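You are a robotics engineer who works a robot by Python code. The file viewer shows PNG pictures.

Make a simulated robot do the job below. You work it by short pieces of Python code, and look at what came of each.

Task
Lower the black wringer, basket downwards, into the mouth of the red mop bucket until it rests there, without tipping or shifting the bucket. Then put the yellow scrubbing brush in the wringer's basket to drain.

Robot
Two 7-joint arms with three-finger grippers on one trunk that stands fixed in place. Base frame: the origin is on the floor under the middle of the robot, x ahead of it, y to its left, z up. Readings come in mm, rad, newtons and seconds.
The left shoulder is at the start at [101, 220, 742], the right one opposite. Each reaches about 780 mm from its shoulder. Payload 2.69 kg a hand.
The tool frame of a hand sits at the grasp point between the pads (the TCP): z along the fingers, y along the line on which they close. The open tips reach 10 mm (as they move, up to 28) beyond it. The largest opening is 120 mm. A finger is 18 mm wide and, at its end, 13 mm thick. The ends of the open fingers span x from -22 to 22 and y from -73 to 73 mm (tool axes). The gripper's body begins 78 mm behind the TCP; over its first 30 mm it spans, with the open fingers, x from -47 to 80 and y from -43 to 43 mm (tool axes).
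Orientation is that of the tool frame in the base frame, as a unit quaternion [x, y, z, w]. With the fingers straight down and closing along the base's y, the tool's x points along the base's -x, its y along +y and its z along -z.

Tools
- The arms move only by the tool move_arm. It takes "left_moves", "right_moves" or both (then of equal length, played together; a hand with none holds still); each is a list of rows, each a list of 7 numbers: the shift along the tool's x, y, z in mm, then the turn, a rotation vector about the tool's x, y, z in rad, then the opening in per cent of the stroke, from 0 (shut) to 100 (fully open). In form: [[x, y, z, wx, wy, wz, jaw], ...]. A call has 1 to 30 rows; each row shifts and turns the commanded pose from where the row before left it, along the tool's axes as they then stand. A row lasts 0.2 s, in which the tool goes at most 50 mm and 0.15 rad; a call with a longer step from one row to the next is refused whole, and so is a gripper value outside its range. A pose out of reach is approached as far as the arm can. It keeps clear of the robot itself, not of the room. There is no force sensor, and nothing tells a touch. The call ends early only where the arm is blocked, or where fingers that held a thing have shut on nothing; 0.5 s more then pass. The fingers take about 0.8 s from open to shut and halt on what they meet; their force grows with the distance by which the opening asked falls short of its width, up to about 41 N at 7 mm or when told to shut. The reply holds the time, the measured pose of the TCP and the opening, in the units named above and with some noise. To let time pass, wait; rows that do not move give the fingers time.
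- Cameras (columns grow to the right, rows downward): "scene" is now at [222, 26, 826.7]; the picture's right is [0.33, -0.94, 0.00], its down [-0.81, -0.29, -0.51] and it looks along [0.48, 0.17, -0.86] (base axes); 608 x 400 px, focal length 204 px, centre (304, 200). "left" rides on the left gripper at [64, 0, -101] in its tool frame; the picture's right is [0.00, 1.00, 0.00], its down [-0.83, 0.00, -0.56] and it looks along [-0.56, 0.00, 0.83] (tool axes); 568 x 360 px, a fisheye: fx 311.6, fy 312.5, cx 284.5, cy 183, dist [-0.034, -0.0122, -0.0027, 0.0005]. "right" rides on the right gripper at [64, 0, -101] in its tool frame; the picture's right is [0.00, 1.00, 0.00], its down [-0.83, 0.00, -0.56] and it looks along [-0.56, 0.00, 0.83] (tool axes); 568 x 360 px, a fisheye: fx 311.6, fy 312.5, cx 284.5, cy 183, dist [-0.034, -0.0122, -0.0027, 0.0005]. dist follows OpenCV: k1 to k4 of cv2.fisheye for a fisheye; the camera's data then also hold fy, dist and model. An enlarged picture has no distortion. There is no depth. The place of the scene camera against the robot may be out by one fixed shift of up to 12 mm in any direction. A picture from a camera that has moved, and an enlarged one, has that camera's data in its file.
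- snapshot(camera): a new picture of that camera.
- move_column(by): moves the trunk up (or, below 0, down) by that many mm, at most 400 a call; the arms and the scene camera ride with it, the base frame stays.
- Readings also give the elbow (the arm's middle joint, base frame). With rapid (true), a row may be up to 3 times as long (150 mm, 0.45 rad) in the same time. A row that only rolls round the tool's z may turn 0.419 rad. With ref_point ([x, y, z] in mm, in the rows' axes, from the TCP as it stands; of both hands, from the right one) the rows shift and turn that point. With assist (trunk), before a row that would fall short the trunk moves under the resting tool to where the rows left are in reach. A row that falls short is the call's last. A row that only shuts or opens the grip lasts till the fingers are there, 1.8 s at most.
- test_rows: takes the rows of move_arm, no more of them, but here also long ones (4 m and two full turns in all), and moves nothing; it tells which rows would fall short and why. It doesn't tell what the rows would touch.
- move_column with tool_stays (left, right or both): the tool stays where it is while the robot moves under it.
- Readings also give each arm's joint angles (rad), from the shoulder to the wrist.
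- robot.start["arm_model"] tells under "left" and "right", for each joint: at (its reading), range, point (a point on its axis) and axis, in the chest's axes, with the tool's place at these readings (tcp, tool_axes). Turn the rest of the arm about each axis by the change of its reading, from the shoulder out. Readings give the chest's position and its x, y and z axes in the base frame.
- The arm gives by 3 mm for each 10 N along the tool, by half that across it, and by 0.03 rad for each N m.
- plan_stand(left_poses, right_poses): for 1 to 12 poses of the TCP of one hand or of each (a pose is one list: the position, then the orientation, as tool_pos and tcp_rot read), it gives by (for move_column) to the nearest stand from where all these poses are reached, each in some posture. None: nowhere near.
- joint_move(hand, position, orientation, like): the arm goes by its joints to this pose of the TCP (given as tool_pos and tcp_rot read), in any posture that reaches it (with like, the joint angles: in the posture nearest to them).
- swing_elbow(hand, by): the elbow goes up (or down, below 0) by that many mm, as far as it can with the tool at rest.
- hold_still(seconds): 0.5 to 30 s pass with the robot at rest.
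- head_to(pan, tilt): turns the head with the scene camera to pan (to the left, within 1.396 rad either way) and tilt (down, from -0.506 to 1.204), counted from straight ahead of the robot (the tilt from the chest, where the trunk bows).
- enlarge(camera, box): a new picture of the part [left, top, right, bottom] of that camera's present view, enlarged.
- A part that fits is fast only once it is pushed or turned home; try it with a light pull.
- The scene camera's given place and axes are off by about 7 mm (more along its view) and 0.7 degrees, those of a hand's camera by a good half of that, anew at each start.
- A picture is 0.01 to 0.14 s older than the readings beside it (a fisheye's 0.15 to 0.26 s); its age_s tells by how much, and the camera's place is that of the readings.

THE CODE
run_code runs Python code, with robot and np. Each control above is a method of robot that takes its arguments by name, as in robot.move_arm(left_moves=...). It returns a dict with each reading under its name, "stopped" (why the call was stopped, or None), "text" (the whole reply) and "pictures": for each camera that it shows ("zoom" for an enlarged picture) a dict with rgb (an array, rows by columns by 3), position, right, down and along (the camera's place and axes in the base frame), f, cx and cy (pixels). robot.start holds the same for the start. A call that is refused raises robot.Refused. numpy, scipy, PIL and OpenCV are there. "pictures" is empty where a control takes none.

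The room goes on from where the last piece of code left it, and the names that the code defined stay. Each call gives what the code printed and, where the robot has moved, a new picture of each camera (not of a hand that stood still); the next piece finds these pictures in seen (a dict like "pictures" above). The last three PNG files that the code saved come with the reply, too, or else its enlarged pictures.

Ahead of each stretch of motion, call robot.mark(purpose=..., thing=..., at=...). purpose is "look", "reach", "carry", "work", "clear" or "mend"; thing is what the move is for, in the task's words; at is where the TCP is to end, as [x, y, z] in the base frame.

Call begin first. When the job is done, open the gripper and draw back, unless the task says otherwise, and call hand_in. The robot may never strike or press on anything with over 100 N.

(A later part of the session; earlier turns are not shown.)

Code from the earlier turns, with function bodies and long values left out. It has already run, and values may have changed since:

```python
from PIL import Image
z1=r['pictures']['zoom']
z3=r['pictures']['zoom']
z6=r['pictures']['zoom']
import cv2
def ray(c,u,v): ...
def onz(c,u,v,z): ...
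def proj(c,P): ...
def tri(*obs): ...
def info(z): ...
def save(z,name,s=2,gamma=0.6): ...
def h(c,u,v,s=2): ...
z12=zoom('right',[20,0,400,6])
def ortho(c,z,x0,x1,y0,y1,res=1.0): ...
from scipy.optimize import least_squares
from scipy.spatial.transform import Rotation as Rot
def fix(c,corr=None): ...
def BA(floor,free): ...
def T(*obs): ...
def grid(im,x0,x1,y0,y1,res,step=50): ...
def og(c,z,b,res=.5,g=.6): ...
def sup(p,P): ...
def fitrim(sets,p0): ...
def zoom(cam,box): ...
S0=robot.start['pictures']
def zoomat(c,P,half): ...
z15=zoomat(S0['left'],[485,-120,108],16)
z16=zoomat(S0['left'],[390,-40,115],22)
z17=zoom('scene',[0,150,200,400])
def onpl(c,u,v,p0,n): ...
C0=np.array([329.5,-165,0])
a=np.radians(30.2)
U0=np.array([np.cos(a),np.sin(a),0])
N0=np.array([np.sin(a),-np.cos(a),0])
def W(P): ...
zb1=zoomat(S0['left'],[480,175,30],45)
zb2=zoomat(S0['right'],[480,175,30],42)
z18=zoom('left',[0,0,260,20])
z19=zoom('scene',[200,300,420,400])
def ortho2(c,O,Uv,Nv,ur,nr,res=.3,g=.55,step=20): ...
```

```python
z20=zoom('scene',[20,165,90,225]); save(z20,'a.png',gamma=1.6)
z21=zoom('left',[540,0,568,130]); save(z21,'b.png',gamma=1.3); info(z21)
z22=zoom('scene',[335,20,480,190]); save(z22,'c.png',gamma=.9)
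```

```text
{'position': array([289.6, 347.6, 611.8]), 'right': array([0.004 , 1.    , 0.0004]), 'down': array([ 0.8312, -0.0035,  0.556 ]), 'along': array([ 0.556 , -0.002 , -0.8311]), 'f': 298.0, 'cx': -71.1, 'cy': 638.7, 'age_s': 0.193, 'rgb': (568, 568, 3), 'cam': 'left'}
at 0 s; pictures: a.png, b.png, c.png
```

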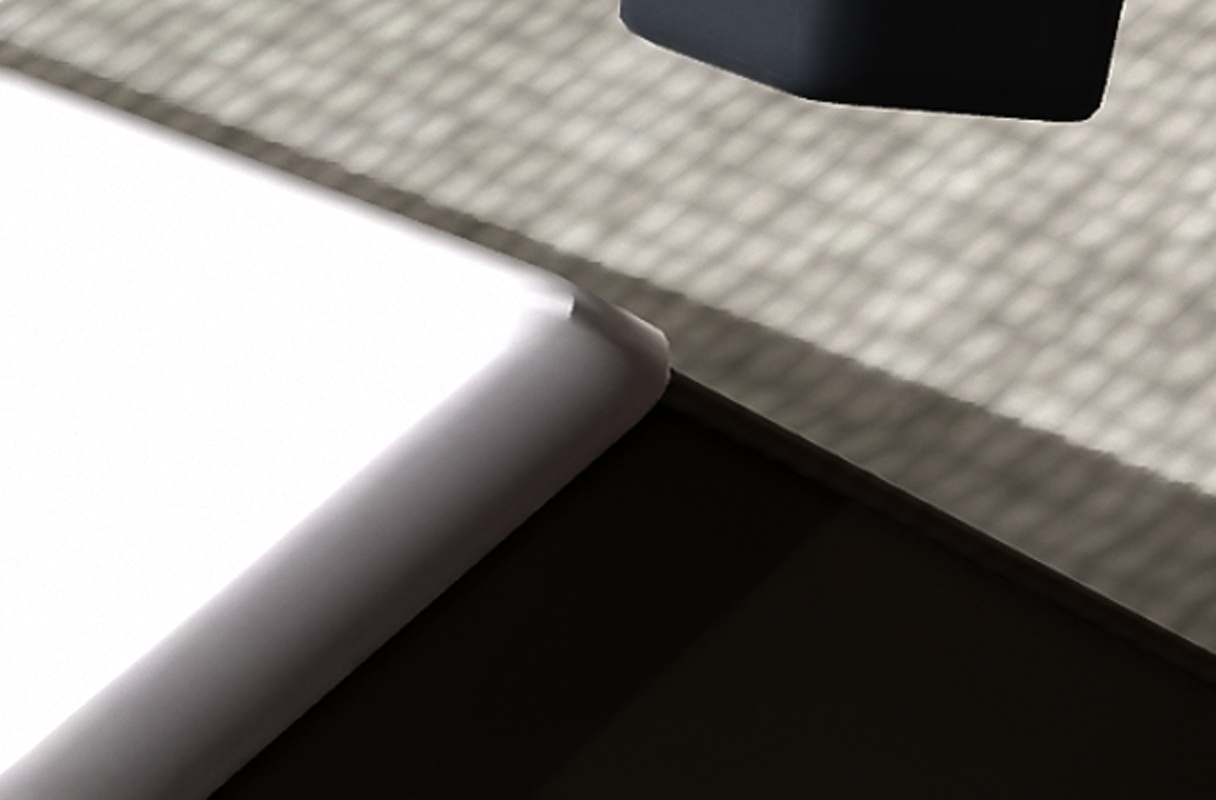

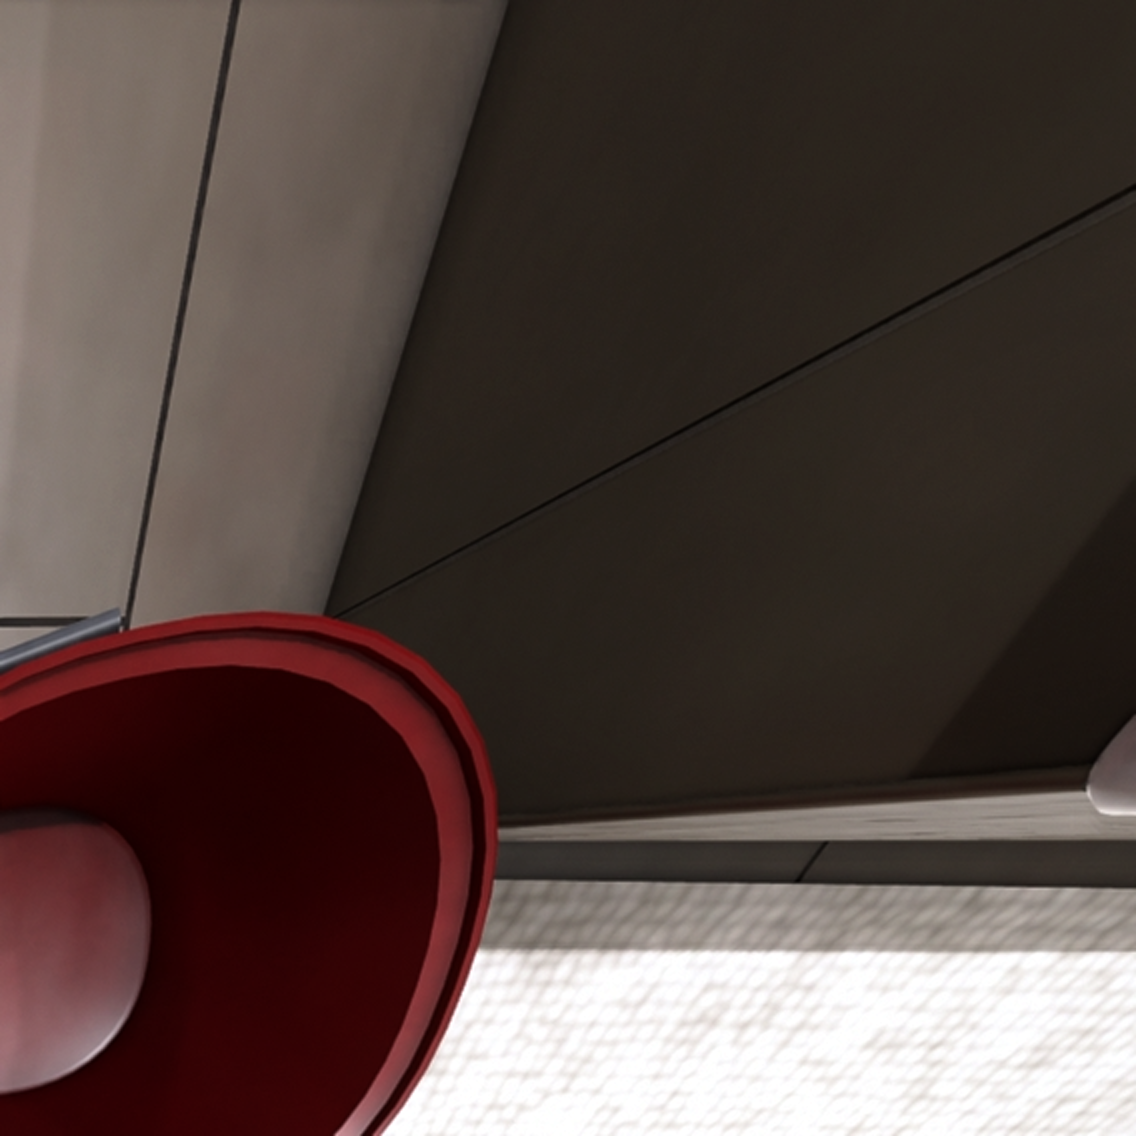

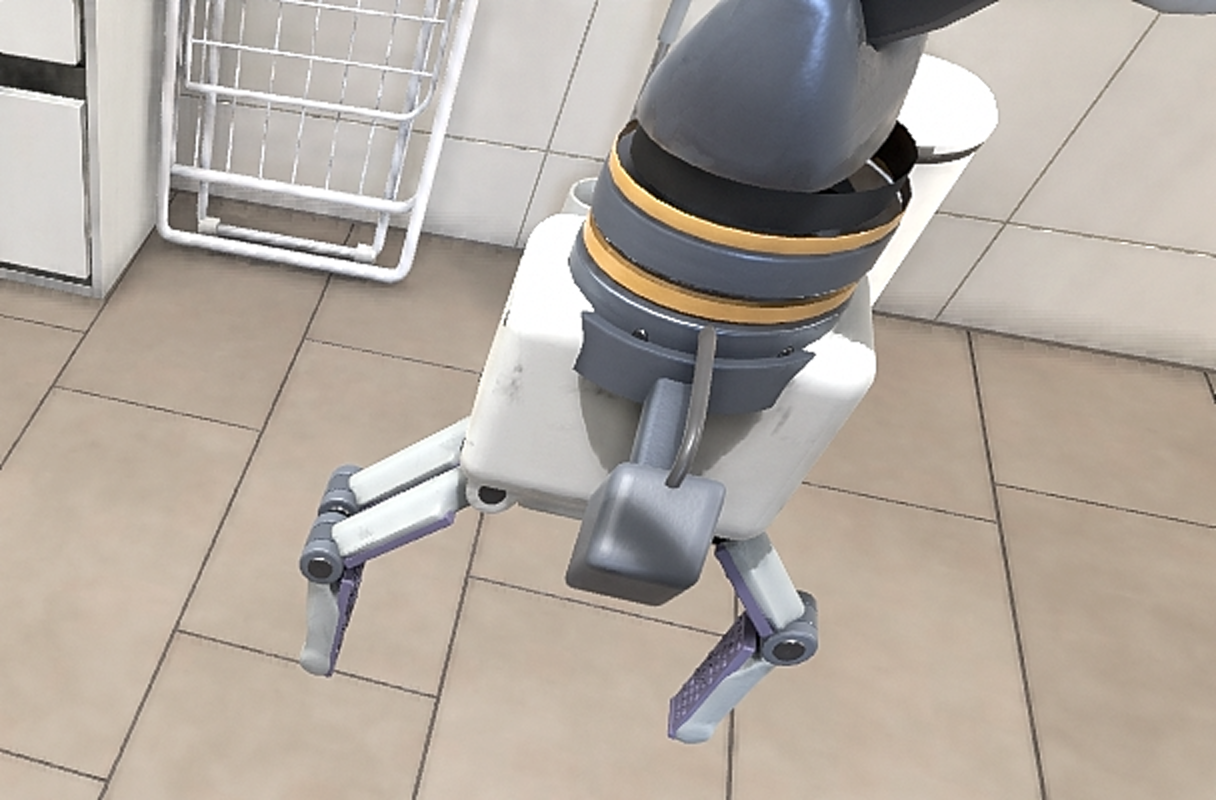

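```python
print('tub corner',T(h(z20,668,360),h(z21,1088,795)))
from scipy.spatial.transform import Slerp, RotationSpline
from scipy.interpolate import PchipInterpolator
Z=np.array([0,0,1.])
C0=C0+1.7*U0
def toolR(N,tilt):
    z=np.sin(tilt)*N-np.cos(tilt)*Z; y=-np.cos(tilt)*N-np.sin(tilt)*Z; return Rot.from_matrix(np.c_[np.cross(y,z),y,z])
def path(wps,vmax=42,wmax=.12,n=None,ease=.7):
    # wps: (pos,Rot,jaw); smooth path, rows in tool axes
    P=np.array([w[0] for w in wps],float); Rs=Rot.concatenate([w[1] for w in wps]); J=[w[2] for w in wps]
    d=[max(np.linalg.norm(P[i+1]-P[i])/vmax,(Rs[i].inv()*Rs[i+1]).magnitude()/wmax,1e-3) for i in range(len(P)-1)]
    s=np.r_[0,np.cumsum(d)]; fp=PchipInterpolator(s,P); fr=PchipInterpolator(s,(Rs*Rs[0].inv()).as_rotvec())
    n=n or max(2,int(np.ceil(s[-1])))
    while True:
        v=np.ones(n)
        if n>=4: v[0]=v[-1]=.45
        if n>=7: v[1]=v[-2]=.8
        t=np.r_[0,np.cumsum(v)]/v.sum()*s[-1]; t=np.minimum(t,s[-1])
        pp=fp(t); rr=Rot.from_rotvec(fr(t))*Rs[0]; jj=np.interp(t,s,J)
        rows=[np.r_[rr[i].inv().apply(pp[i+1]-pp[i]),(rr[i].inv()*rr[i+1]).as_rotvec(),jj[i+1]].tolist() for i in range(n)]
        A=np.array(rows)
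        if np.linalg.norm(A[:,:3],axis=1).max()<=min(49,vmax*1.15) and np.linalg.norm(A[:,3:6],axis=1).max()<=min(.148,wmax*1.15): break
        n+=1
    path.pp,path.rr=pp,rr
    return rows
def pose(r,hand='left'): return np.array(r[hand+'_tool_pos']),Rot.from_quat(r[hand+'_tcp_rot'])
def pl(p,R): return [float(x) for x in np.r_[p,R.as_quat()]]
tilt=np.radians(18)
Rg=toolR(N0,tilt); zg=Rg.apply([0,0,1])
Pg=C0-91.5*N0+118*Z-9*zg
BC=np.array([359.5,474.7,0]); ab=np.radians(9.2); UB=np.array([np.cos(ab),np.sin(ab),0]); NB=np.array([np.sin(ab),-np.cos(ab),0])
Rp=toolR(NB,tilt); Pp=BC-26*NB-91.5*NB+(285+6)*Z-9*Rp.apply([0,0,1])
print(Pg,Pp)
p0,R0=pose(robot.start)
Rb=Rot.from_euler('x',-15,degrees=True)*Rot.from_euler('z',-90,degrees=True)*R0
Rb2=Rot.from_euler('x',-15,degrees=True)*Rot.from_euler('z',90,degrees=True)*R0
print(Rb.apply([0,0,1]))
for nm,ps in [('g',[pl(Pg,Rg)]),('p',[pl(Pp,Rp),pl(Pp+140*Z,Rp)]),('all',[pl(Pg,Rg),pl(Pp,Rp),pl(Pp+140*Z,Rp)]),('b',[pl([482,205,85],Rb)]),('b2',[pl([482,205,85],Rb2)])]:
    print(nm,robot.plan_stand(left_poses=ps)['text'])
rows=path([(p0,R0,100),(np.array([345,130,330]),Rot.from_euler('z',15,degrees=True)*R0,80),(Pg-70*zg,Rg,60),(Pg,Rg,60)])
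print(len(rows),robot.test_rows(left_moves=rows)['text'])
```

```text
tub corner (array([271.9, 686.4, 394.1]), [0.6, 0.6])
[283.54396664 -82.6600413  126.55950865] [340.26930641 593.43388808 299.55950865]
[ 0.         -0.25688668 -0.96644153]
g by: -100.0
p by: -100.0
all by: -100.0
b by: -100.0
b2 by: -100.0
16 left hand would fall short: row 13, 14 (row 13: the arm would meet the robot's body; short by 16.0 mm and 0.017 rad; another posture of the arm reaches the last pose; with assist the robot looks for a place from which the rows are in reach)
at 0 s; pictures: scene
```

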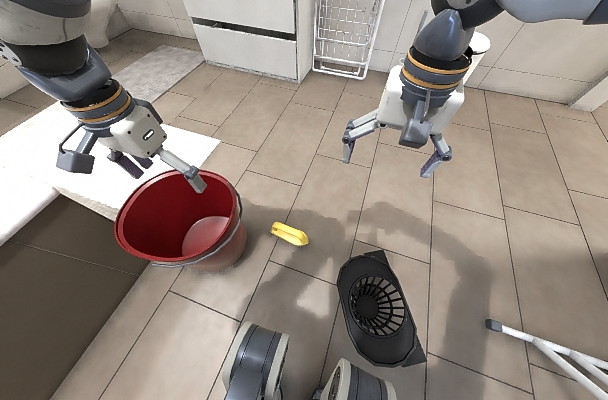

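```python
robot.mark(purpose='reach',thing='black wringer',at=[float(x) for x in Pg.round()])
r=robot.move_column(by=-100); print(r['text'])
p0,R0=pose(r)
for mid in ([345,130,290],[370,120,300]):
    rows=path([(p0,R0,100),(np.array(mid),Rot.from_euler('z',15,degrees=True)*R0,80),(Pg-60*zg,Rg,60),(Pg,Rg,60)])
    print(len(rows),robot.test_rows(left_moves=rows)['text'])
```

```text
time_s: 1.9
left_tool_pos: [360.9, 347.8, 400.3]
left_tcp_rot: [0.0, 1.0, -0.002, -0.024]
left_finger_gap: 120.2
left_joint angles: [2.962, -0.408, -0.929, 2.325, -1.782, 0.951, 1.477]
left_elbow: [371.6, 122.9, 772.1]
right_tool_pos: [493.0, -23.8, 445.0]
right_tcp_rot: [0.0, 1.0, -0.001, -0.002]
right_finger_gap: 119.9
right_joint angles: [2.651, 0.284, 1.346, 1.677, 1.798, 1.398, -1.796]
right_elbow: [406.9, -277.1, 704.9]
trunk travel left (down, up): [-16.0, 422.0]
chest position: [114.4, 0.1, 656.9]
chest axes: [[0.6733, 0.0, -0.7394], [0.0, 1.0, 0.0], [0.7394, 0.0, 0.6733]]
head pan, tilt: [0.342, 1.037]
15 left hand would fall short: row 1, 2, 3, 4, 5, 6, 7, 8, 10, 11, 12 (row 1: joint 1, 2 at its end (1 is at the shoulder); short by 15.0 mm and 0.017 rad; another posture of the arm reaches the last pose; with assist the robot looks for a place from which the rows are in reach)
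15 left hand would fall short: row 1, 2, 3, 4, 5, 6, 7, 8, 10, 11, 12, 13 (row 1: joint 1, 2 at its end (1 is at the shoulder); short by 16.0 mm and 0.017 rad; another posture of the arm reaches the last pose; with assist the robot looks for a place from which the rows are in reach)
at 2 s; pictures: scene, right, left
```

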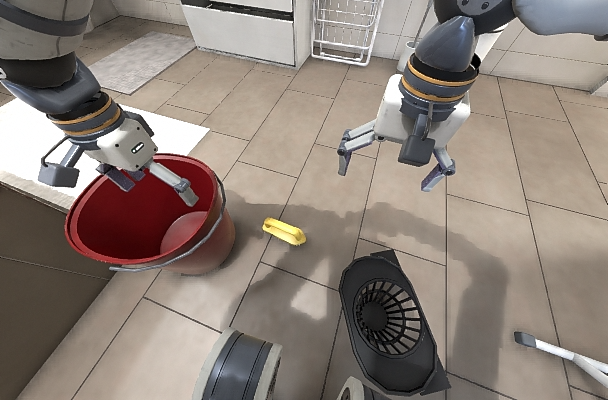

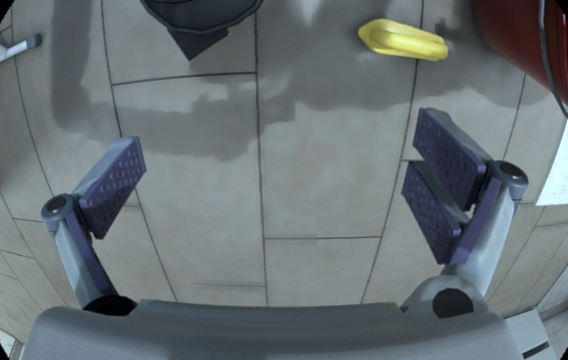

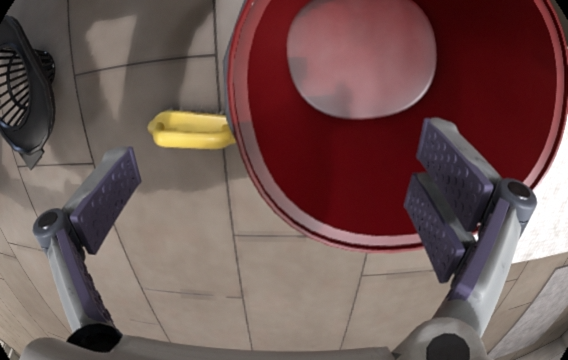

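```python
rC=r
S1=dict(seen)
for k,v in S1.items(): v['cam']=k
AM=robot.start['arm_model']
def fk(q,rd,hand='left'):
    m=AM[hand]; R=np.eye(3); t=np.zeros(3); pts=[]
    for i in range(7):
        p=np.array(m['point'][i]); ax=np.array(m['axis'][i]); ax=ax/np.linalg.norm(ax)
        pts.append(R@p+t)
        Ri=Rot.from_rotvec(ax*(q[i]-m['at'][i])).as_matrix()
        t=t+R@(p-Ri@p); R=R@Ri
    Cx=np.array(rd['chest axes']).T; c=np.array(rd['chest position'])
    tcp=Cx@(R@np.array(m['tcp'])+t)+c; Rt=Cx@R@np.array(m['tool_axes']).T
    return tcp,Rot.from_matrix(Rt),np.array(pts)@Cx.T+c
q0=np.array(r['left_joint angles']); t,Rt,pts=fk(q0,r); print(t,Rt.as_quat(),pts.round())
LIM=np.array(AM['left']['range'])
def ik(p,R,qi,rd,w=0.0,qref=None):
    qref=qi if qref is None else qref
    def res(q):
        t,Rt,_=fk(q,rd); return np.r_[t-p,300*(R.inv()*Rt).as_rotvec(),w*(q-qref)]
    s=least_squares(res,np.clip(qi,LIM[:,0]+.011,LIM[:,1]-.011),bounds=(LIM[:,0]+.01,LIM[:,1]-.01)); return s.x,np.linalg.norm(s.fun[:6])
rng=np.random.default_rng(0)
def sols(p,R,rd,n=30):
    out=[]
    for i in range(n):
        q,e=ik(p,R,rng.uniform(LIM[:,0],LIM[:,1]),rd,w=.01)
        if e<1: out.append(q)
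    out.sort(key=lambda q:q[0])
    for q in out: print(q.round(2),fk(q,rd)[2][3].round())
    return out
print('grasp'); sg=sols(Pg,Rg,r)
print('place'); sp=sols(Pp,Rp,r)
```

```text
[359.66484496 347.707962   401.61154932] [-0.00038087  0.99970487 -0.00238642 -0.02417291] [[128. 154. 642.]
 [128. 220. 642.]
 [196. 186. 685.]
 [371. 126. 774.]
 [389. 201. 728.]
 [370. 349. 622.]
 [368. 349. 567.]]
grasp
[ 0.41 -0.24  2.48  1.71  2.85 -1.23  1.09] [ 35. 136. 378.]
[ 0.41 -0.24  2.48  1.71  2.85 -1.23  1.09] [ 35. 136. 378.]
[ 0.75  0.05  2.09  1.71 -0.05  1.31 -1.56] [117. 212. 350.]
[ 0.77  0.06  2.07  1.71 -0.04  1.31 -1.54] [122. 214. 350.]
[ 0.91  0.13  1.9   1.71  0.05  1.31 -1.36] [160. 231. 351.]
[ 0.92  0.13  1.89  1.71  0.06  1.31 -1.35] [163. 232. 352.]
[ 1.23  0.18  1.55  1.71  0.23  1.26 -1.01] [240. 244. 373.]
[ 1.24  0.18  1.54  1.71  0.23  1.26 -1.  ] [243. 244. 374.]
[ 1.35  0.17  1.41  1.71 -2.85 -1.23  2.27] [269. 241. 387.]
[ 1.35  0.17  1.41  1.71 -2.85 -1.23  2.27] [269. 241. 387.]
[ 1.48  0.14  1.27  1.71 -2.79 -1.18  2.41] [299. 233. 405.]
[ 1.53  0.12  1.22  1.71  0.37  1.17 -0.68] [307. 229. 411.]
[ 1.53  0.12  1.22  1.71  0.37  1.17 -0.68] [308. 229. 412.]
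[ 1.54  0.12  1.2   1.71  0.38  1.16 -0.66] [311. 228. 414.]
[ 1.73  0.02  0.99  1.71  0.46  1.07 -0.43] [346. 203. 448.]
[ 1.76  0.    0.96  1.71  0.47  1.05 -0.4 ] [351. 197. 454.]
[ 1.92 -0.14  0.76  1.71 -2.62 -0.94  2.99] [372. 160. 492.]
[ 2.08 -0.34  0.57  1.71 -2.6  -0.8  -2.99] [376. 110. 534.]
[ 2.08 -0.34  0.57  1.71 -2.6  -0.8  -2.99] [376. 110. 534.]
[ 2.12 -0.39  0.52  1.71  0.54  0.77  0.23] [374.  96. 544.]
[ 2.12 -0.39  0.52  1.71  0.54  0.77  0.23] [374.  96. 544.]
place
[-1.14  1.53 -1.74  1.14  2.16  1.21  2.62] [140. 512. 632.]
[-0.63  1.51 -2.2   1.14  2.11  1.23  2.64] [136. 512. 626.]
[-0.43  2.3   2.38  1.14  0.81 -1.13 -1.42] [305. 450. 677.]
[-0.38  1.5  -2.42  1.14 -1.07 -1.25 -0.49] [133. 512. 622.]
[-0.2   2.13  2.56  1.14 -2.79  1.    1.94] [261. 475. 694.]
[-0.2   1.48 -2.56  1.14 -1.11 -1.27 -0.48] [131. 512. 617.]
[-0.2   1.48 -2.56  1.14 -1.11 -1.27 -0.48] [131. 512. 617.]
[ 0.7   1.01 -2.56  1.14  1.17  1.82  2.68] [133. 476. 499.]
[ 0.7   1.01 -2.56  1.14  1.17  1.82  2.68] [133. 476. 499.]
[0.7  1.66 2.56 1.14 2.33 1.13 2.56] [153. 512. 649.]
[ 0.83  0.91 -2.45  1.14 -2.19 -1.94 -0.53] [150. 461. 478.]
[ 0.96  1.64  2.35  1.14 -0.87 -1.16 -0.56] [148. 512. 644.]
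[ 1.09  1.63  2.24  1.14 -0.89 -1.17 -0.55] [146. 512. 642.]
[1.3  1.62 2.04 1.14 2.22 1.18 2.6 ] [144. 512. 639.]
[ 1.39  1.62  1.96  1.14 -0.93 -1.18 -0.54] [143. 512. 638.]
[1.48 1.62 1.88 1.14 2.2  1.19 2.6 ] [143. 512. 637.]
[ 1.61  1.62  1.77  1.14 -0.95 -1.19 -0.53] [142. 512. 636.]
[ 1.73  0.53 -1.65  1.14  2.32 -2.   -1.43] [316. 391. 496.]
[1.74 1.62 1.65 1.14 2.18 1.2  2.61] [141. 512. 634.]
[ 2.2   1.62  1.22  1.14 -1.   -1.22 -0.51] [138. 512. 630.]
[ 2.25  0.6  -1.18  1.14 -1.59  1.55  1.54] [350. 406. 597.]
[ 2.45  1.62  1.    1.14 -1.02 -1.23 -0.51] [137. 512. 627.]
[ 2.6   0.77 -0.86  1.14 -2.13  1.22  1.64] [322. 438. 662.]
[ 2.77  0.88 -0.72  1.14  0.7  -1.09 -1.37] [295. 457. 683.]
[ 2.77  0.88 -0.71  1.14  0.69 -1.09 -1.37] [294. 457. 684.]
[2.91 1.66 0.6  1.14 2.04 1.27 2.66] [131. 512. 617.]
[ 2.93  1.   -0.59  1.14  0.37 -1.01 -1.21] [264. 474. 694.]
[ 2.96  1.03 -0.57  1.14  0.31 -0.99 -1.18] [258. 477. 694.]
[ 2.96  1.03 -0.57  1.14  0.31 -0.99 -1.18] [258. 477. 694.]
at 2 s; pictures: none, as the robot has not moved
```

```python
def lin(wps):
    return [np.r_[a[1].inv().apply(np.array(b[0],float)-np.array(a[0],float)),(a[1].inv()*b[1]).as_rotvec(),b[2]].tolist() for a,b in zip(wps[:-1],wps[1:])]
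def sl(Ra,Rb,t): return Slerp([0,1],Rot.concatenate([Ra,Rb]))(t)
def Nof(deg): return np.array([np.sin(np.radians(deg)),-np.cos(np.radians(deg)),0])
for m1,m2 in [([410,290,365],[410,120,270]),([430,290,360],[430,130,260]),([450,280,355],[440,130,250]),([420,270,345],[400,130,220])]:
    w=[(p0,R0,100),(np.array(m1),sl(R0,Rg,.15),90),(np.array(m2),sl(R0,Rg,.5),75),(Pg-55*zg,Rg,60),(Pg,Rg,60)]
    rows=path(w)
    print(m1,m2,len(rows),robot.test_rows(left_moves=rows)['text'])
```

```text
[410, 290, 365] [410, 120, 270] 17 left hand would fall short: row 2, 3, 4, 5, 6, 7, 9, 11, 12, 13, 14 (row 2: joint 1, 2 at its end (1 is at the shoulder); short by 33.0 mm and 0.035 rad; another posture of the arm reaches the last pose; with assist the robot looks for a place from which the rows are in reach)
[430, 290, 360] [430, 130, 260] 17 left hand would fall short: row 4, 14, 15, 16, 17 (row 4: joint 1, 2 at its end (1 is at the shoulder); short by 23.0 mm and 0.017 rad; another posture of the arm reaches the last pose; with assist the robot looks for a place from which the rows are in reach)
[450, 280, 355] [440, 130, 250] 18 left hand would fall short: row 15, 16 (row 15: the arm would meet the robot's body; short by 31.0 mm and 0.035 rad; another posture of the arm reaches the last pose; with assist the robot looks for a place from which the rows are in reach)
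[420, 270, 345] [400, 130, 220] 17 left hand would fall short: row 1, 2, 3, 12, 13, 14, 15, 16, 17 (row 1: joint 1, 2 at its end (1 is at the shoulder); short by 10.0 mm and 0.0 rad; another posture of the arm reaches the last pose; with assist the robot looks for a place from which the rows are in reach)
at 2 s; pictures: scene
```

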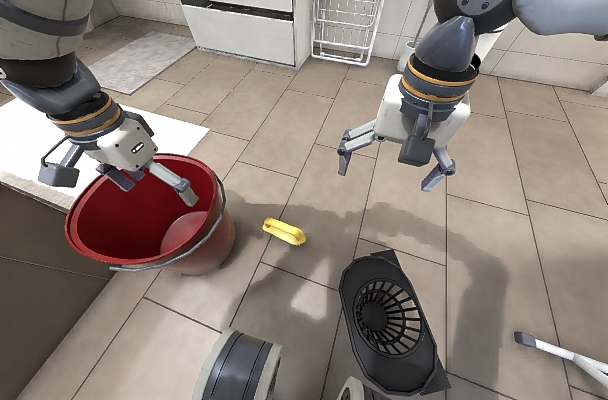

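```python
z23=zoom('left',[0,0,260,20]); save(z23,'a.png',gamma=.8)
z24=zoom('scene',[200,300,420,400]); save(z24,'b.png',gamma=.8)
z25=zoom('right',[30,0,538,4]); save(z25,'c.png',gamma=.8)
def toolR2(N,tilt,lean):
    return toolR(N,np.radians(tilt))*Rot.from_euler('y',lean,degrees=True)
for lean in (8,12,16):
    Rg=toolR2(N0,18,lean); zg=Rg.apply([0,0,1]); Pg=C0-91.5*N0+118*Z-9*zg
    w=[(p0,R0,100),(np.array([445,285,357]),sl(R0,Rg,.15),90),(np.array([430,130,250]),sl(R0,Rg,.55),75),(Pg-50*zg,Rg,60),(Pg,Rg,60)]
    rows=path(w)
    print(lean,zg.round(2),len(rows),robot.test_rows(left_moves=rows)['text'])
```

```text
8 [ 0.03 -0.33 -0.94] 17 left hand would fall short: row 15, 16 (row 15: the arm would meet the robot's body; short by 23.0 mm and 0.017 rad; another posture of the arm reaches the last pose; with assist the robot looks for a place from which the rows are in reach)
12 [-0.03 -0.37 -0.93] 17 every row is in reach
16 [-0.09 -0.4  -0.91] 16 every row is in reach
at 2 s; pictures: scene, a.png, b.png, c.png
```

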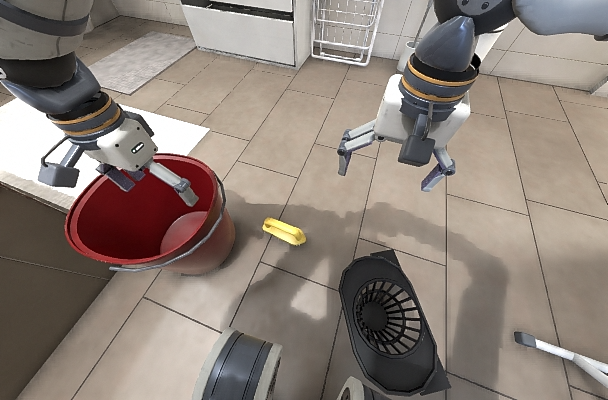

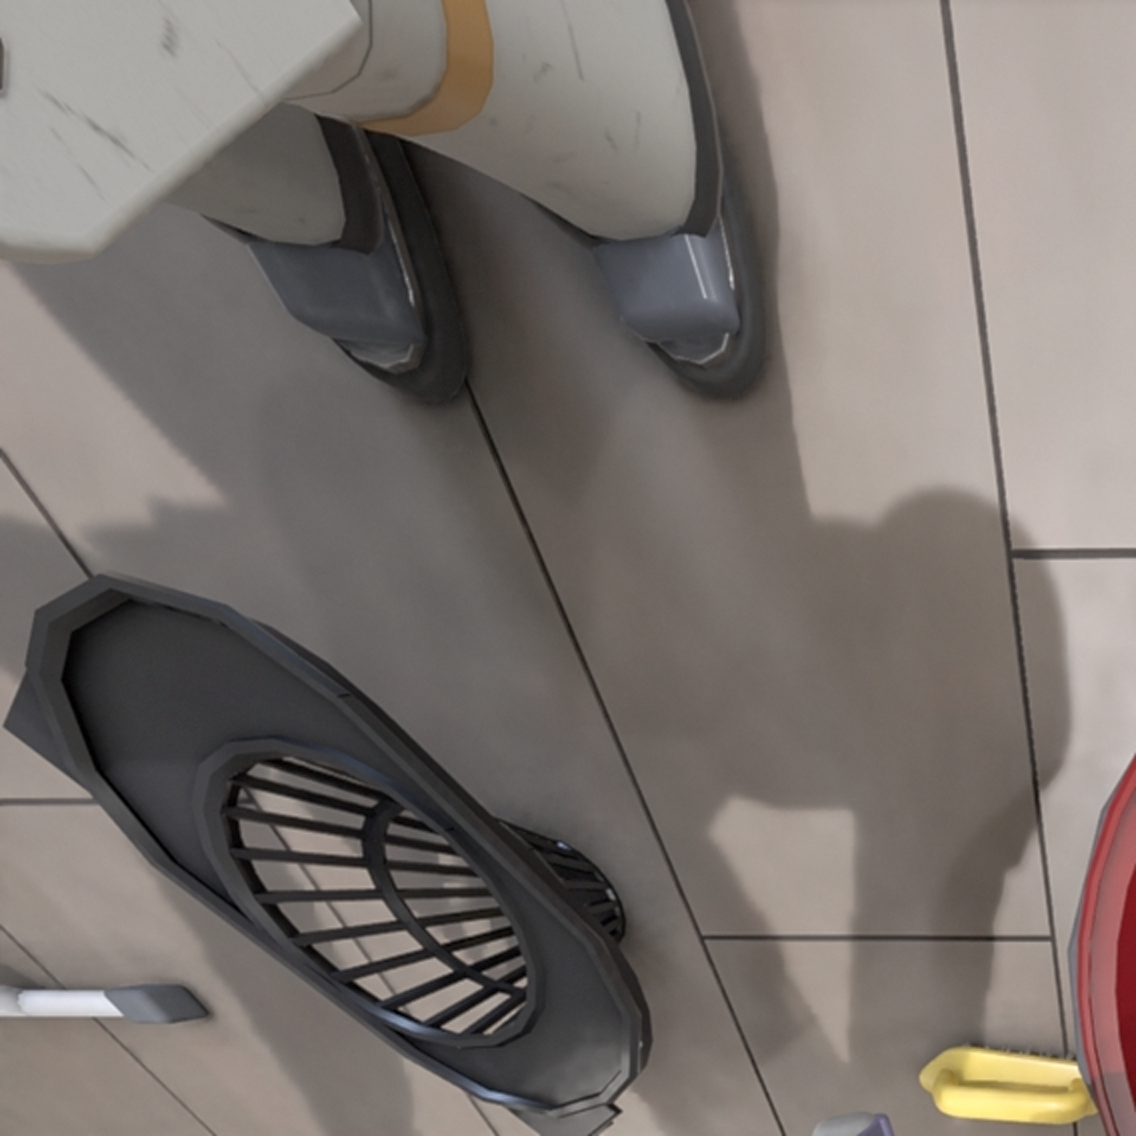

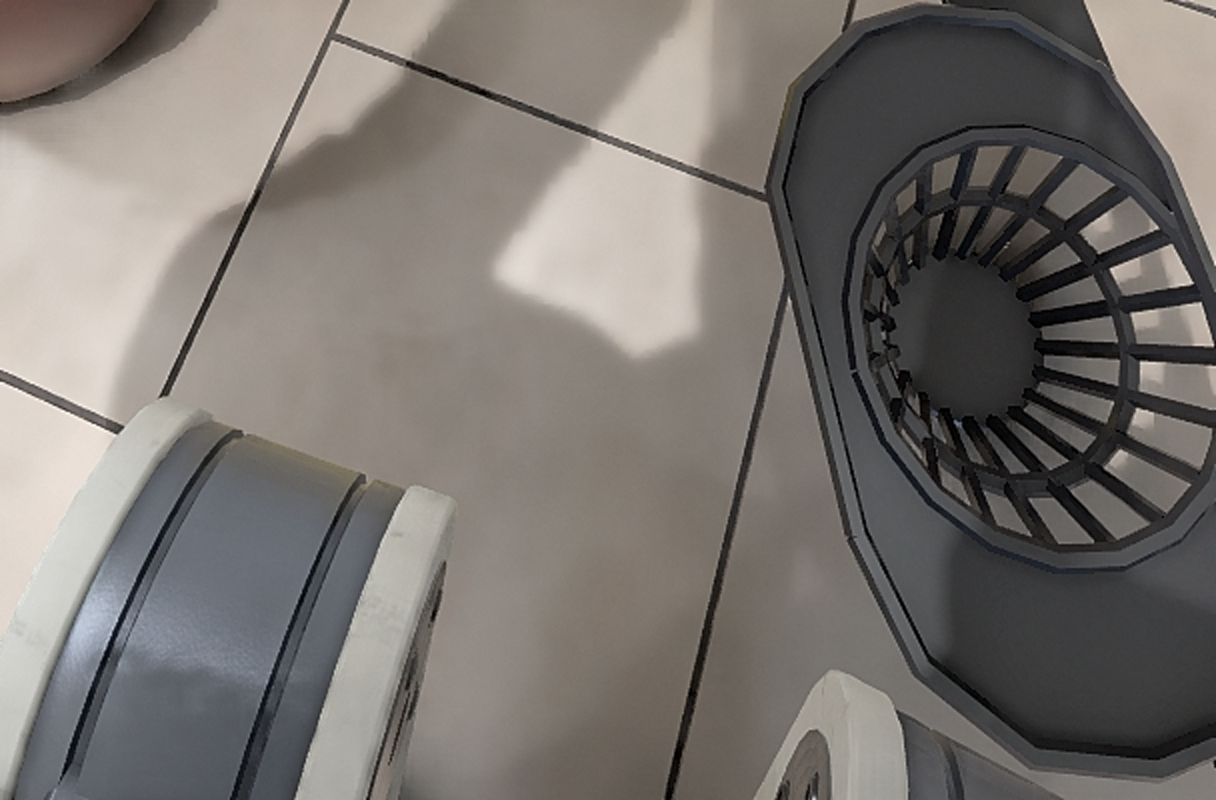

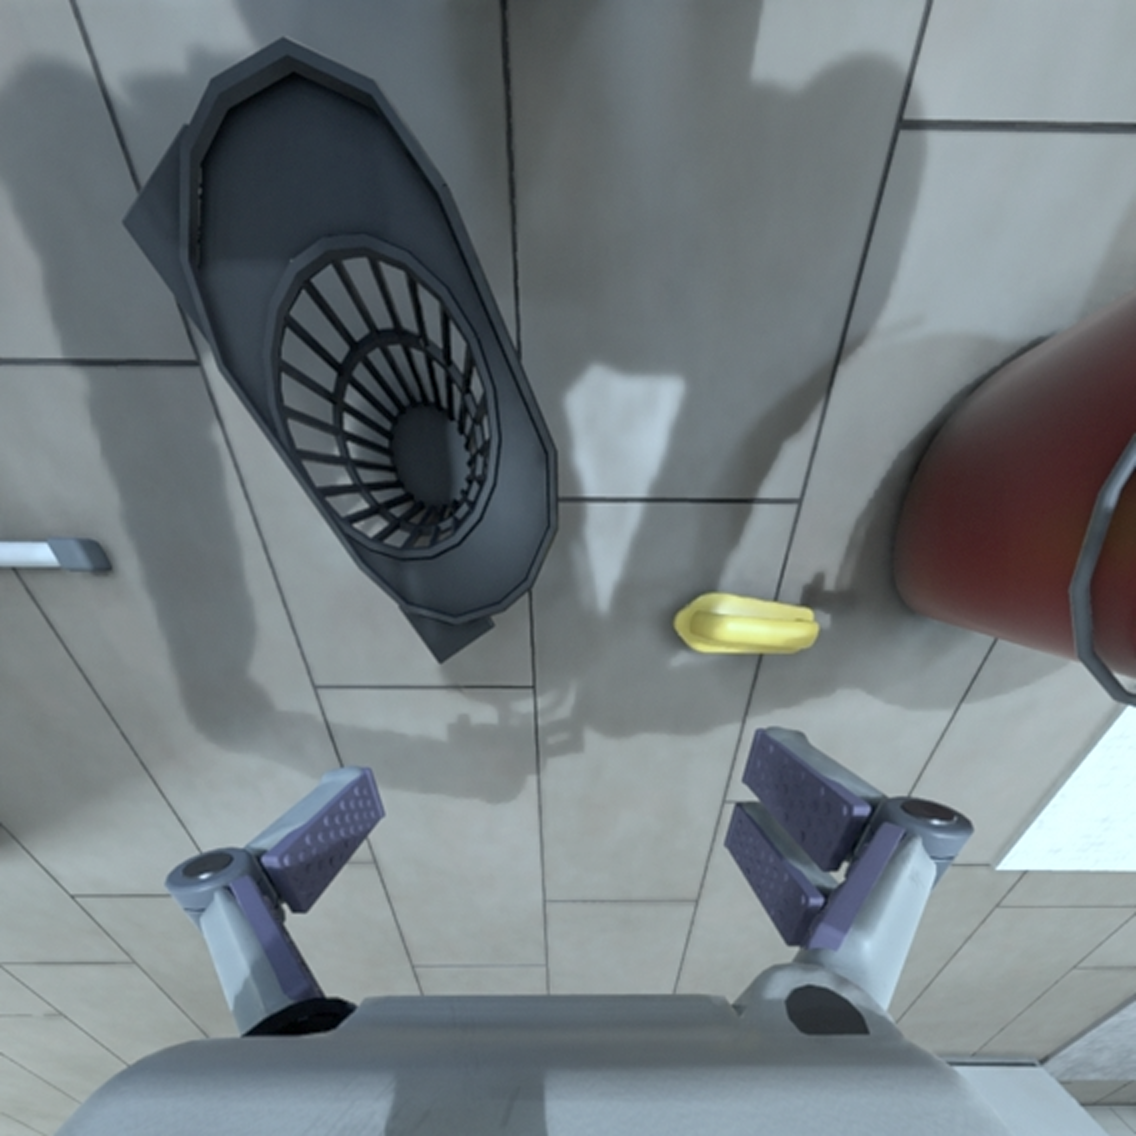

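```python
print('knee',T(h(z23,100,252),h(z24,160,398)))
LEAN=14
Rg=toolR2(N0,18,LEAN); zg=Rg.apply([0,0,1]); Pg=C0-91.5*N0+118*Z-9*zg
def hold(c,deg):
    R=toolR2(Nof(deg),18,LEAN); return np.array(c,float)-91.5*Nof(deg)+118*Z-9*R.apply([0,0,1]),R
CT=BC-26*NB
reach=[(p0,R0,100),(np.array([445,285,357]),sl(R0,Rg,.15),90),(np.array([430,130,250]),sl(R0,Rg,.55),75),(Pg-50*zg,Rg,55),(Pg,Rg,55)]
carry=[hold(C0+[8,5,35],30.2),hold([400,-60,130],24),hold([430,90,250],17),hold([420,220,312],12),hold([385,370,312],9.2),hold(CT+[3,-20,260],9.2),hold(CT+[0,0,200],9.2),hold(CT+[0,0,173],9.2)]
w=reach+[(p,R,0) for p,R in carry]
for x in w: print(x[0].round())
print(robot.test_rows(left_moves=lin(w))['text'])
```

```text
knee (array([201.6, 138.4, 321.6]), [0.5, 0.5])
[361. 348. 400.]
[445 285 357]
[430 130 250]
[288. -63. 172.]
[285. -82. 126.]
[293. -77. 161.]
[364.  27. 256.]
[405. 181. 376.]
[403. 313. 438.]
[372. 463. 438.]
[345. 574. 386.]
[342. 594. 326.]
[342. 594. 299.]
every row is in reach
at 2 s; pictures: scene
```

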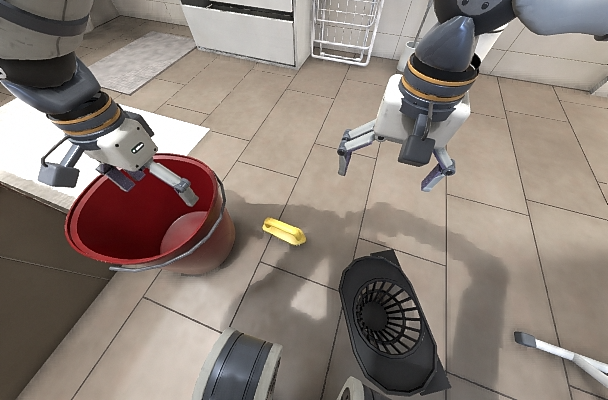

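```python
tt=np.linspace(0,2*np.pi,200)
def supel(a,b,z,n=2.27): return BC+np.outer(a*np.sign(np.cos(tt))*np.abs(np.cos(tt))**(2/n),UB)+np.outer(b*np.sign(np.sin(tt))*np.abs(np.sin(tt))**(2/n),NB)+z*Z
RIM=np.vstack([supel(150.5,169.3,285),supel(160,180,255)])
w=[(p0,R0,100),(np.array([445,280,365]),sl(R0,Rg,.15),88),(np.array([430,130,260]),sl(R0,Rg,.55),72),(Pg-50*zg,Rg,55)]
rows=path(w)
hp=np.array([[x,y,z] for x in(-22,22) for y in(-73,0,73) for z in(22,-30,-80)])
print([round(np.linalg.norm((p+R.apply(hp))[:,None]-RIM,axis=2).min()) for p,R in zip(path.pp,path.rr)])
t=robot.test_rows(left_moves=rows+[[0,0,25,0,0,0,55]]*2)['text']; print(t)
if 'every row' in t:
    robot.mark(purpose='reach',thing='black wringer',at=[float(x) for x in Pg.round()])
    r=robot.move_arm(left_moves=rows); print(r['text']); print(w[-1][0],Rg.as_quat())
```

```text
[98, 91, 78, 62, 37, 26, 52, 84, 110, 132, 156, 186, 220, 249, 266]
left hand would fall short: row 1, 2, 4, 15, 16 (row 1: joint 1, 2 at its end (1 is at the shoulder); short by 12.0 mm and 0.0 rad; another posture of the arm reaches the last pose; with assist the robot looks for a place from which the rows are in reach)
at 2 s; pictures: scene
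```

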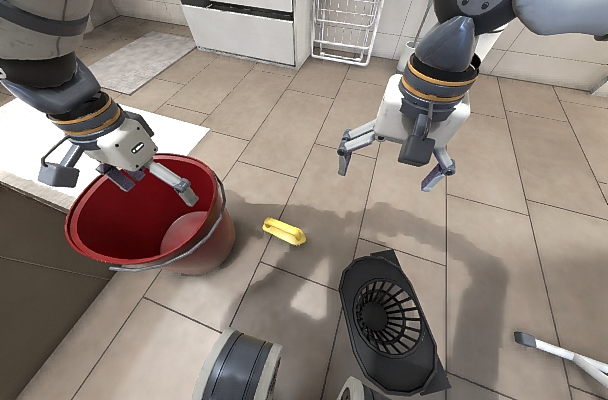

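```python
for LEAN in (14,16,18):
  for a1 in (20,):
    Rg=toolR2(N0,18,LEAN); zg=Rg.apply([0,0,1]); Pg=C0-91.5*N0+118*Z-9*zg
    w=[(p0,R0,100),(np.array([425,270,365]),toolR2(Nof(5),4,16),88),(np.array([400,120,265]),toolR2(Nof(17),11,a1),72),(Pg-50*zg+10*U0,Rg,55)]
    rows=path(w)
    print(LEAN,min([round(np.linalg.norm((p+R.apply(hp))[:,None]-RIM,axis=2).min()) for p,R in zip(path.pp,path.rr)]),len(rows))
    print(robot.test_rows(left_moves=rows+path([w[-1],(Pg,Rg,55)],vmax=20))['text'])
```

```text
14 29 13
left hand would fall short: row 2, 16 (row 2: joint 1, 2 at its end (1 is at the shoulder); short by 40.0 mm and 0.105 rad; another posture of the arm reaches the last pose; with assist the robot looks for a place from which the rows are in reach)
16 29 13
left hand would fall short: row 1 (row 1: joint 1, 2 at its end (1 is at the shoulder); short by 12.0 mm and 0.035 rad; another posture of the arm reaches the last pose; with assist the robot looks for a place from which the rows are in reach)
18 29 13
left hand would fall short: row 1 (row 1: joint 1, 2 at its end (1 is at the shoulder); short by 12.0 mm and 0.035 rad; another posture of the arm reaches the last pose; with assist the robot looks for a place from which the rows are in reach)
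at 2 s; pictures: scene
```

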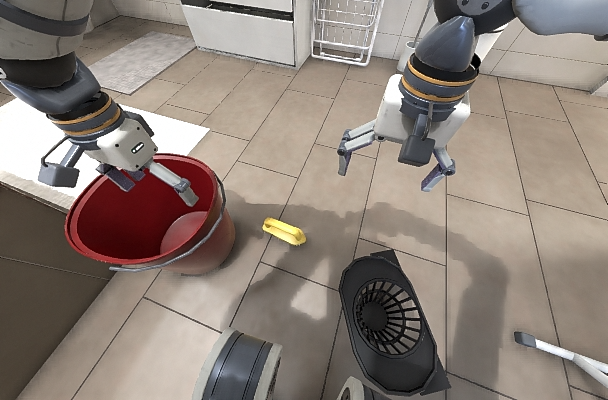

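```python
LEAN=16
Rg=toolR2(N0,18,LEAN); zg=Rg.apply([0,0,1]); Pg=C0-91.5*N0+118*Z-9*zg
w1=(np.array([385,340,390.]),toolR2(Nof(1),.5,6),98)
w=[w1,(np.array([435,265,360]),toolR2(Nof(5),4,14),88),(np.array([405,120,265]),toolR2(Nof(17),11,18),72),(Pg-52*zg+8*U0,Rg,55)]
rows=lin([(p0,R0,100),w1])+path(w)
print(min([round(np.linalg.norm((p+R.apply(hp))[:,None]-RIM,axis=2).min()) for p,R in zip(path.pp,path.rr)]),len(rows))
t=robot.test_rows(left_moves=rows+path([w[-1],(Pg,Rg,55)],vmax=20))['text']; print(t)
if 'every row' in t:
    robot.mark(purpose='reach',thing='black wringer',at=[float(x) for x in Pg.round()])
    r=robot.move_arm(left_moves=rows); print(r['text']); print(w[-1][0],Rg.as_quat())
```

```text
29 14
every row is in reach
time_s: 5.4
left_tool_pos: [295.6, -58.5, 173.4]
left_tcp_rot: [-0.233, 0.95, -0.184, -0.093]
left_finger_gap: 65.1
left_joint angles: [2.058, 0.134, 0.88, 1.873, -2.367, -0.641, 2.634]
left_elbow: [395.9, 240.1, 523.7]
right_tool_pos: [492.8, -23.8, 444.5]
right_tcp_rot: [0.0, 1.0, 0.001, 0.002]
right_finger_gap: 119.9
right_joint angles: [2.653, 0.288, 1.344, 1.688, 1.791, 1.391, -1.789]
right_elbow: [406.9, -277.1, 704.9]
left joints allow a turn about the tool's z of: [6.283, -1.571]
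trunk travel left (down, up): [-16.0, 422.0]
chest position: [114.4, 0.1, 657.0]
chest axes: [[0.6733, 0.0, -0.7393], [0.0, 1.0, 0.0], [0.7393, 0.0, 0.6733]]
head pan, tilt: [0.342, 1.037]
[297.27432216 -56.92134348 173.76706619] [-0.23377351  0.94997739 -0.18537221 -0.09235824]
at 5 s; pictures: scene, left
```

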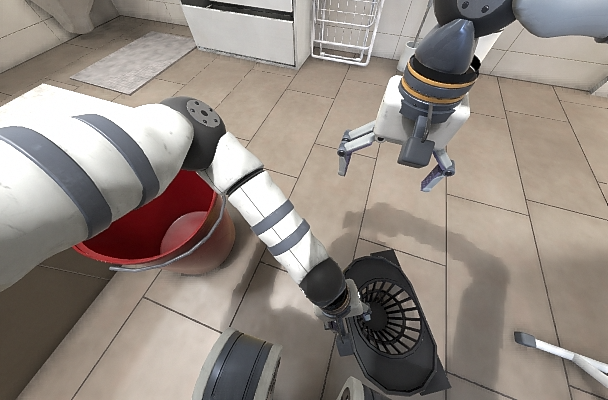

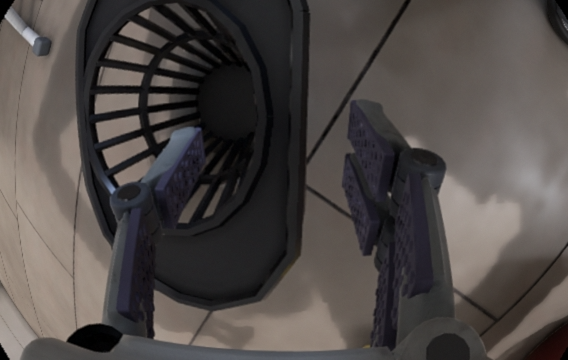

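```python
rPre=r
def tag(s):
    for k,v in s.items(): v['cam']=k
    return dict(s)
S2=tag(seen)
def over(c,curves,name,s=2,gamma=.55):
    im=(255*(c['rgb']/255.)**gamma).astype(np.uint8); im=cv2.resize(im,None,fx=s,fy=s,interpolation=cv2.INTER_CUBIC)
    for P,col in curves:
        uv=(proj(fix(c),P)+.5)*s-.5
        for u,v in uv:
            if abs(u)<5000 and abs(v)<5000: cv2.circle(im,(int(round(u)),int(round(v))),1 if len(uv)>20 else 3,col,-1)
    if name: Image.fromarray(im).save(name)
    return im
def seg(a,b,n=30): return np.linspace(np.array(a,float),np.array(b,float),n)
def poly(L,n=15): return np.vstack([seg(a,b,n) for a,b in zip(L,L[1:]+L[:1])])
ring=np.c_[78*np.cos(tt),78*np.sin(tt),122+0*tt]; bot=np.c_[38*np.cos(tt),38*np.sin(tt),3+0*tt]
OUT=[(u-1.7,n,121) for u,n in [(-55,-107.5),(83,-104.5),(125,-81),(149,-40),(153,-2),(140,45),(106,79),(60,91.5),(-79,89.5),(-120,66),(-144,24),(-149,-12),(-137,-60),(-103,-94)]]
WM=np.vstack([ring,bot,poly(OUT)]+[poly([(s*155.5,13,117),(s*155.5,83,117),(s*100,83,117)]) for s in(1,-1)])
def wr(c,U,N,M=None):
    M=WM if M is None else np.atleast_2d(M); return np.array(c)+M@np.array([U,N,Z])
z26=zoom('left',[130,20,430,300]); over(z26,[(wr(C0,U0,N0),(0,255,0)),([Pg],(255,0,0))],'a.png')
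z27=zoom('right',[130,0,400,2]); info(z27)
p,R=pose(r)
tips=p+R.apply([[0,-32.5,25],[13,32.5,25],[-13,32.5,25],[0,0,0]])
over(z27,[(wr(C0,U0,N0),(0,255,0)),(tips,(255,0,0))],'b.png')
z28=zoomat(S2['scene'],Pg,35); over(z28,[(wr(C0,U0,N0),(0,255,0)),(tips,(255,0,0))],'c.png')
```

```text
{'position': array([428.6, -23.3, 544.5]), 'right': array([-0.0054,  1.    ,  0.0011]), 'down': array([0.8285, 0.0038, 0.56  ]), 'along': array([ 0.56  ,  0.004 , -0.8285]), 'f': 513.0, 'cx': 333.1, 'cy': 651.5, 'age_s': 0.24, 'rgb': (568, 568, 3), 'cam': 'right'}
at 5 s; pictures: a.png, b.png, c.png
```

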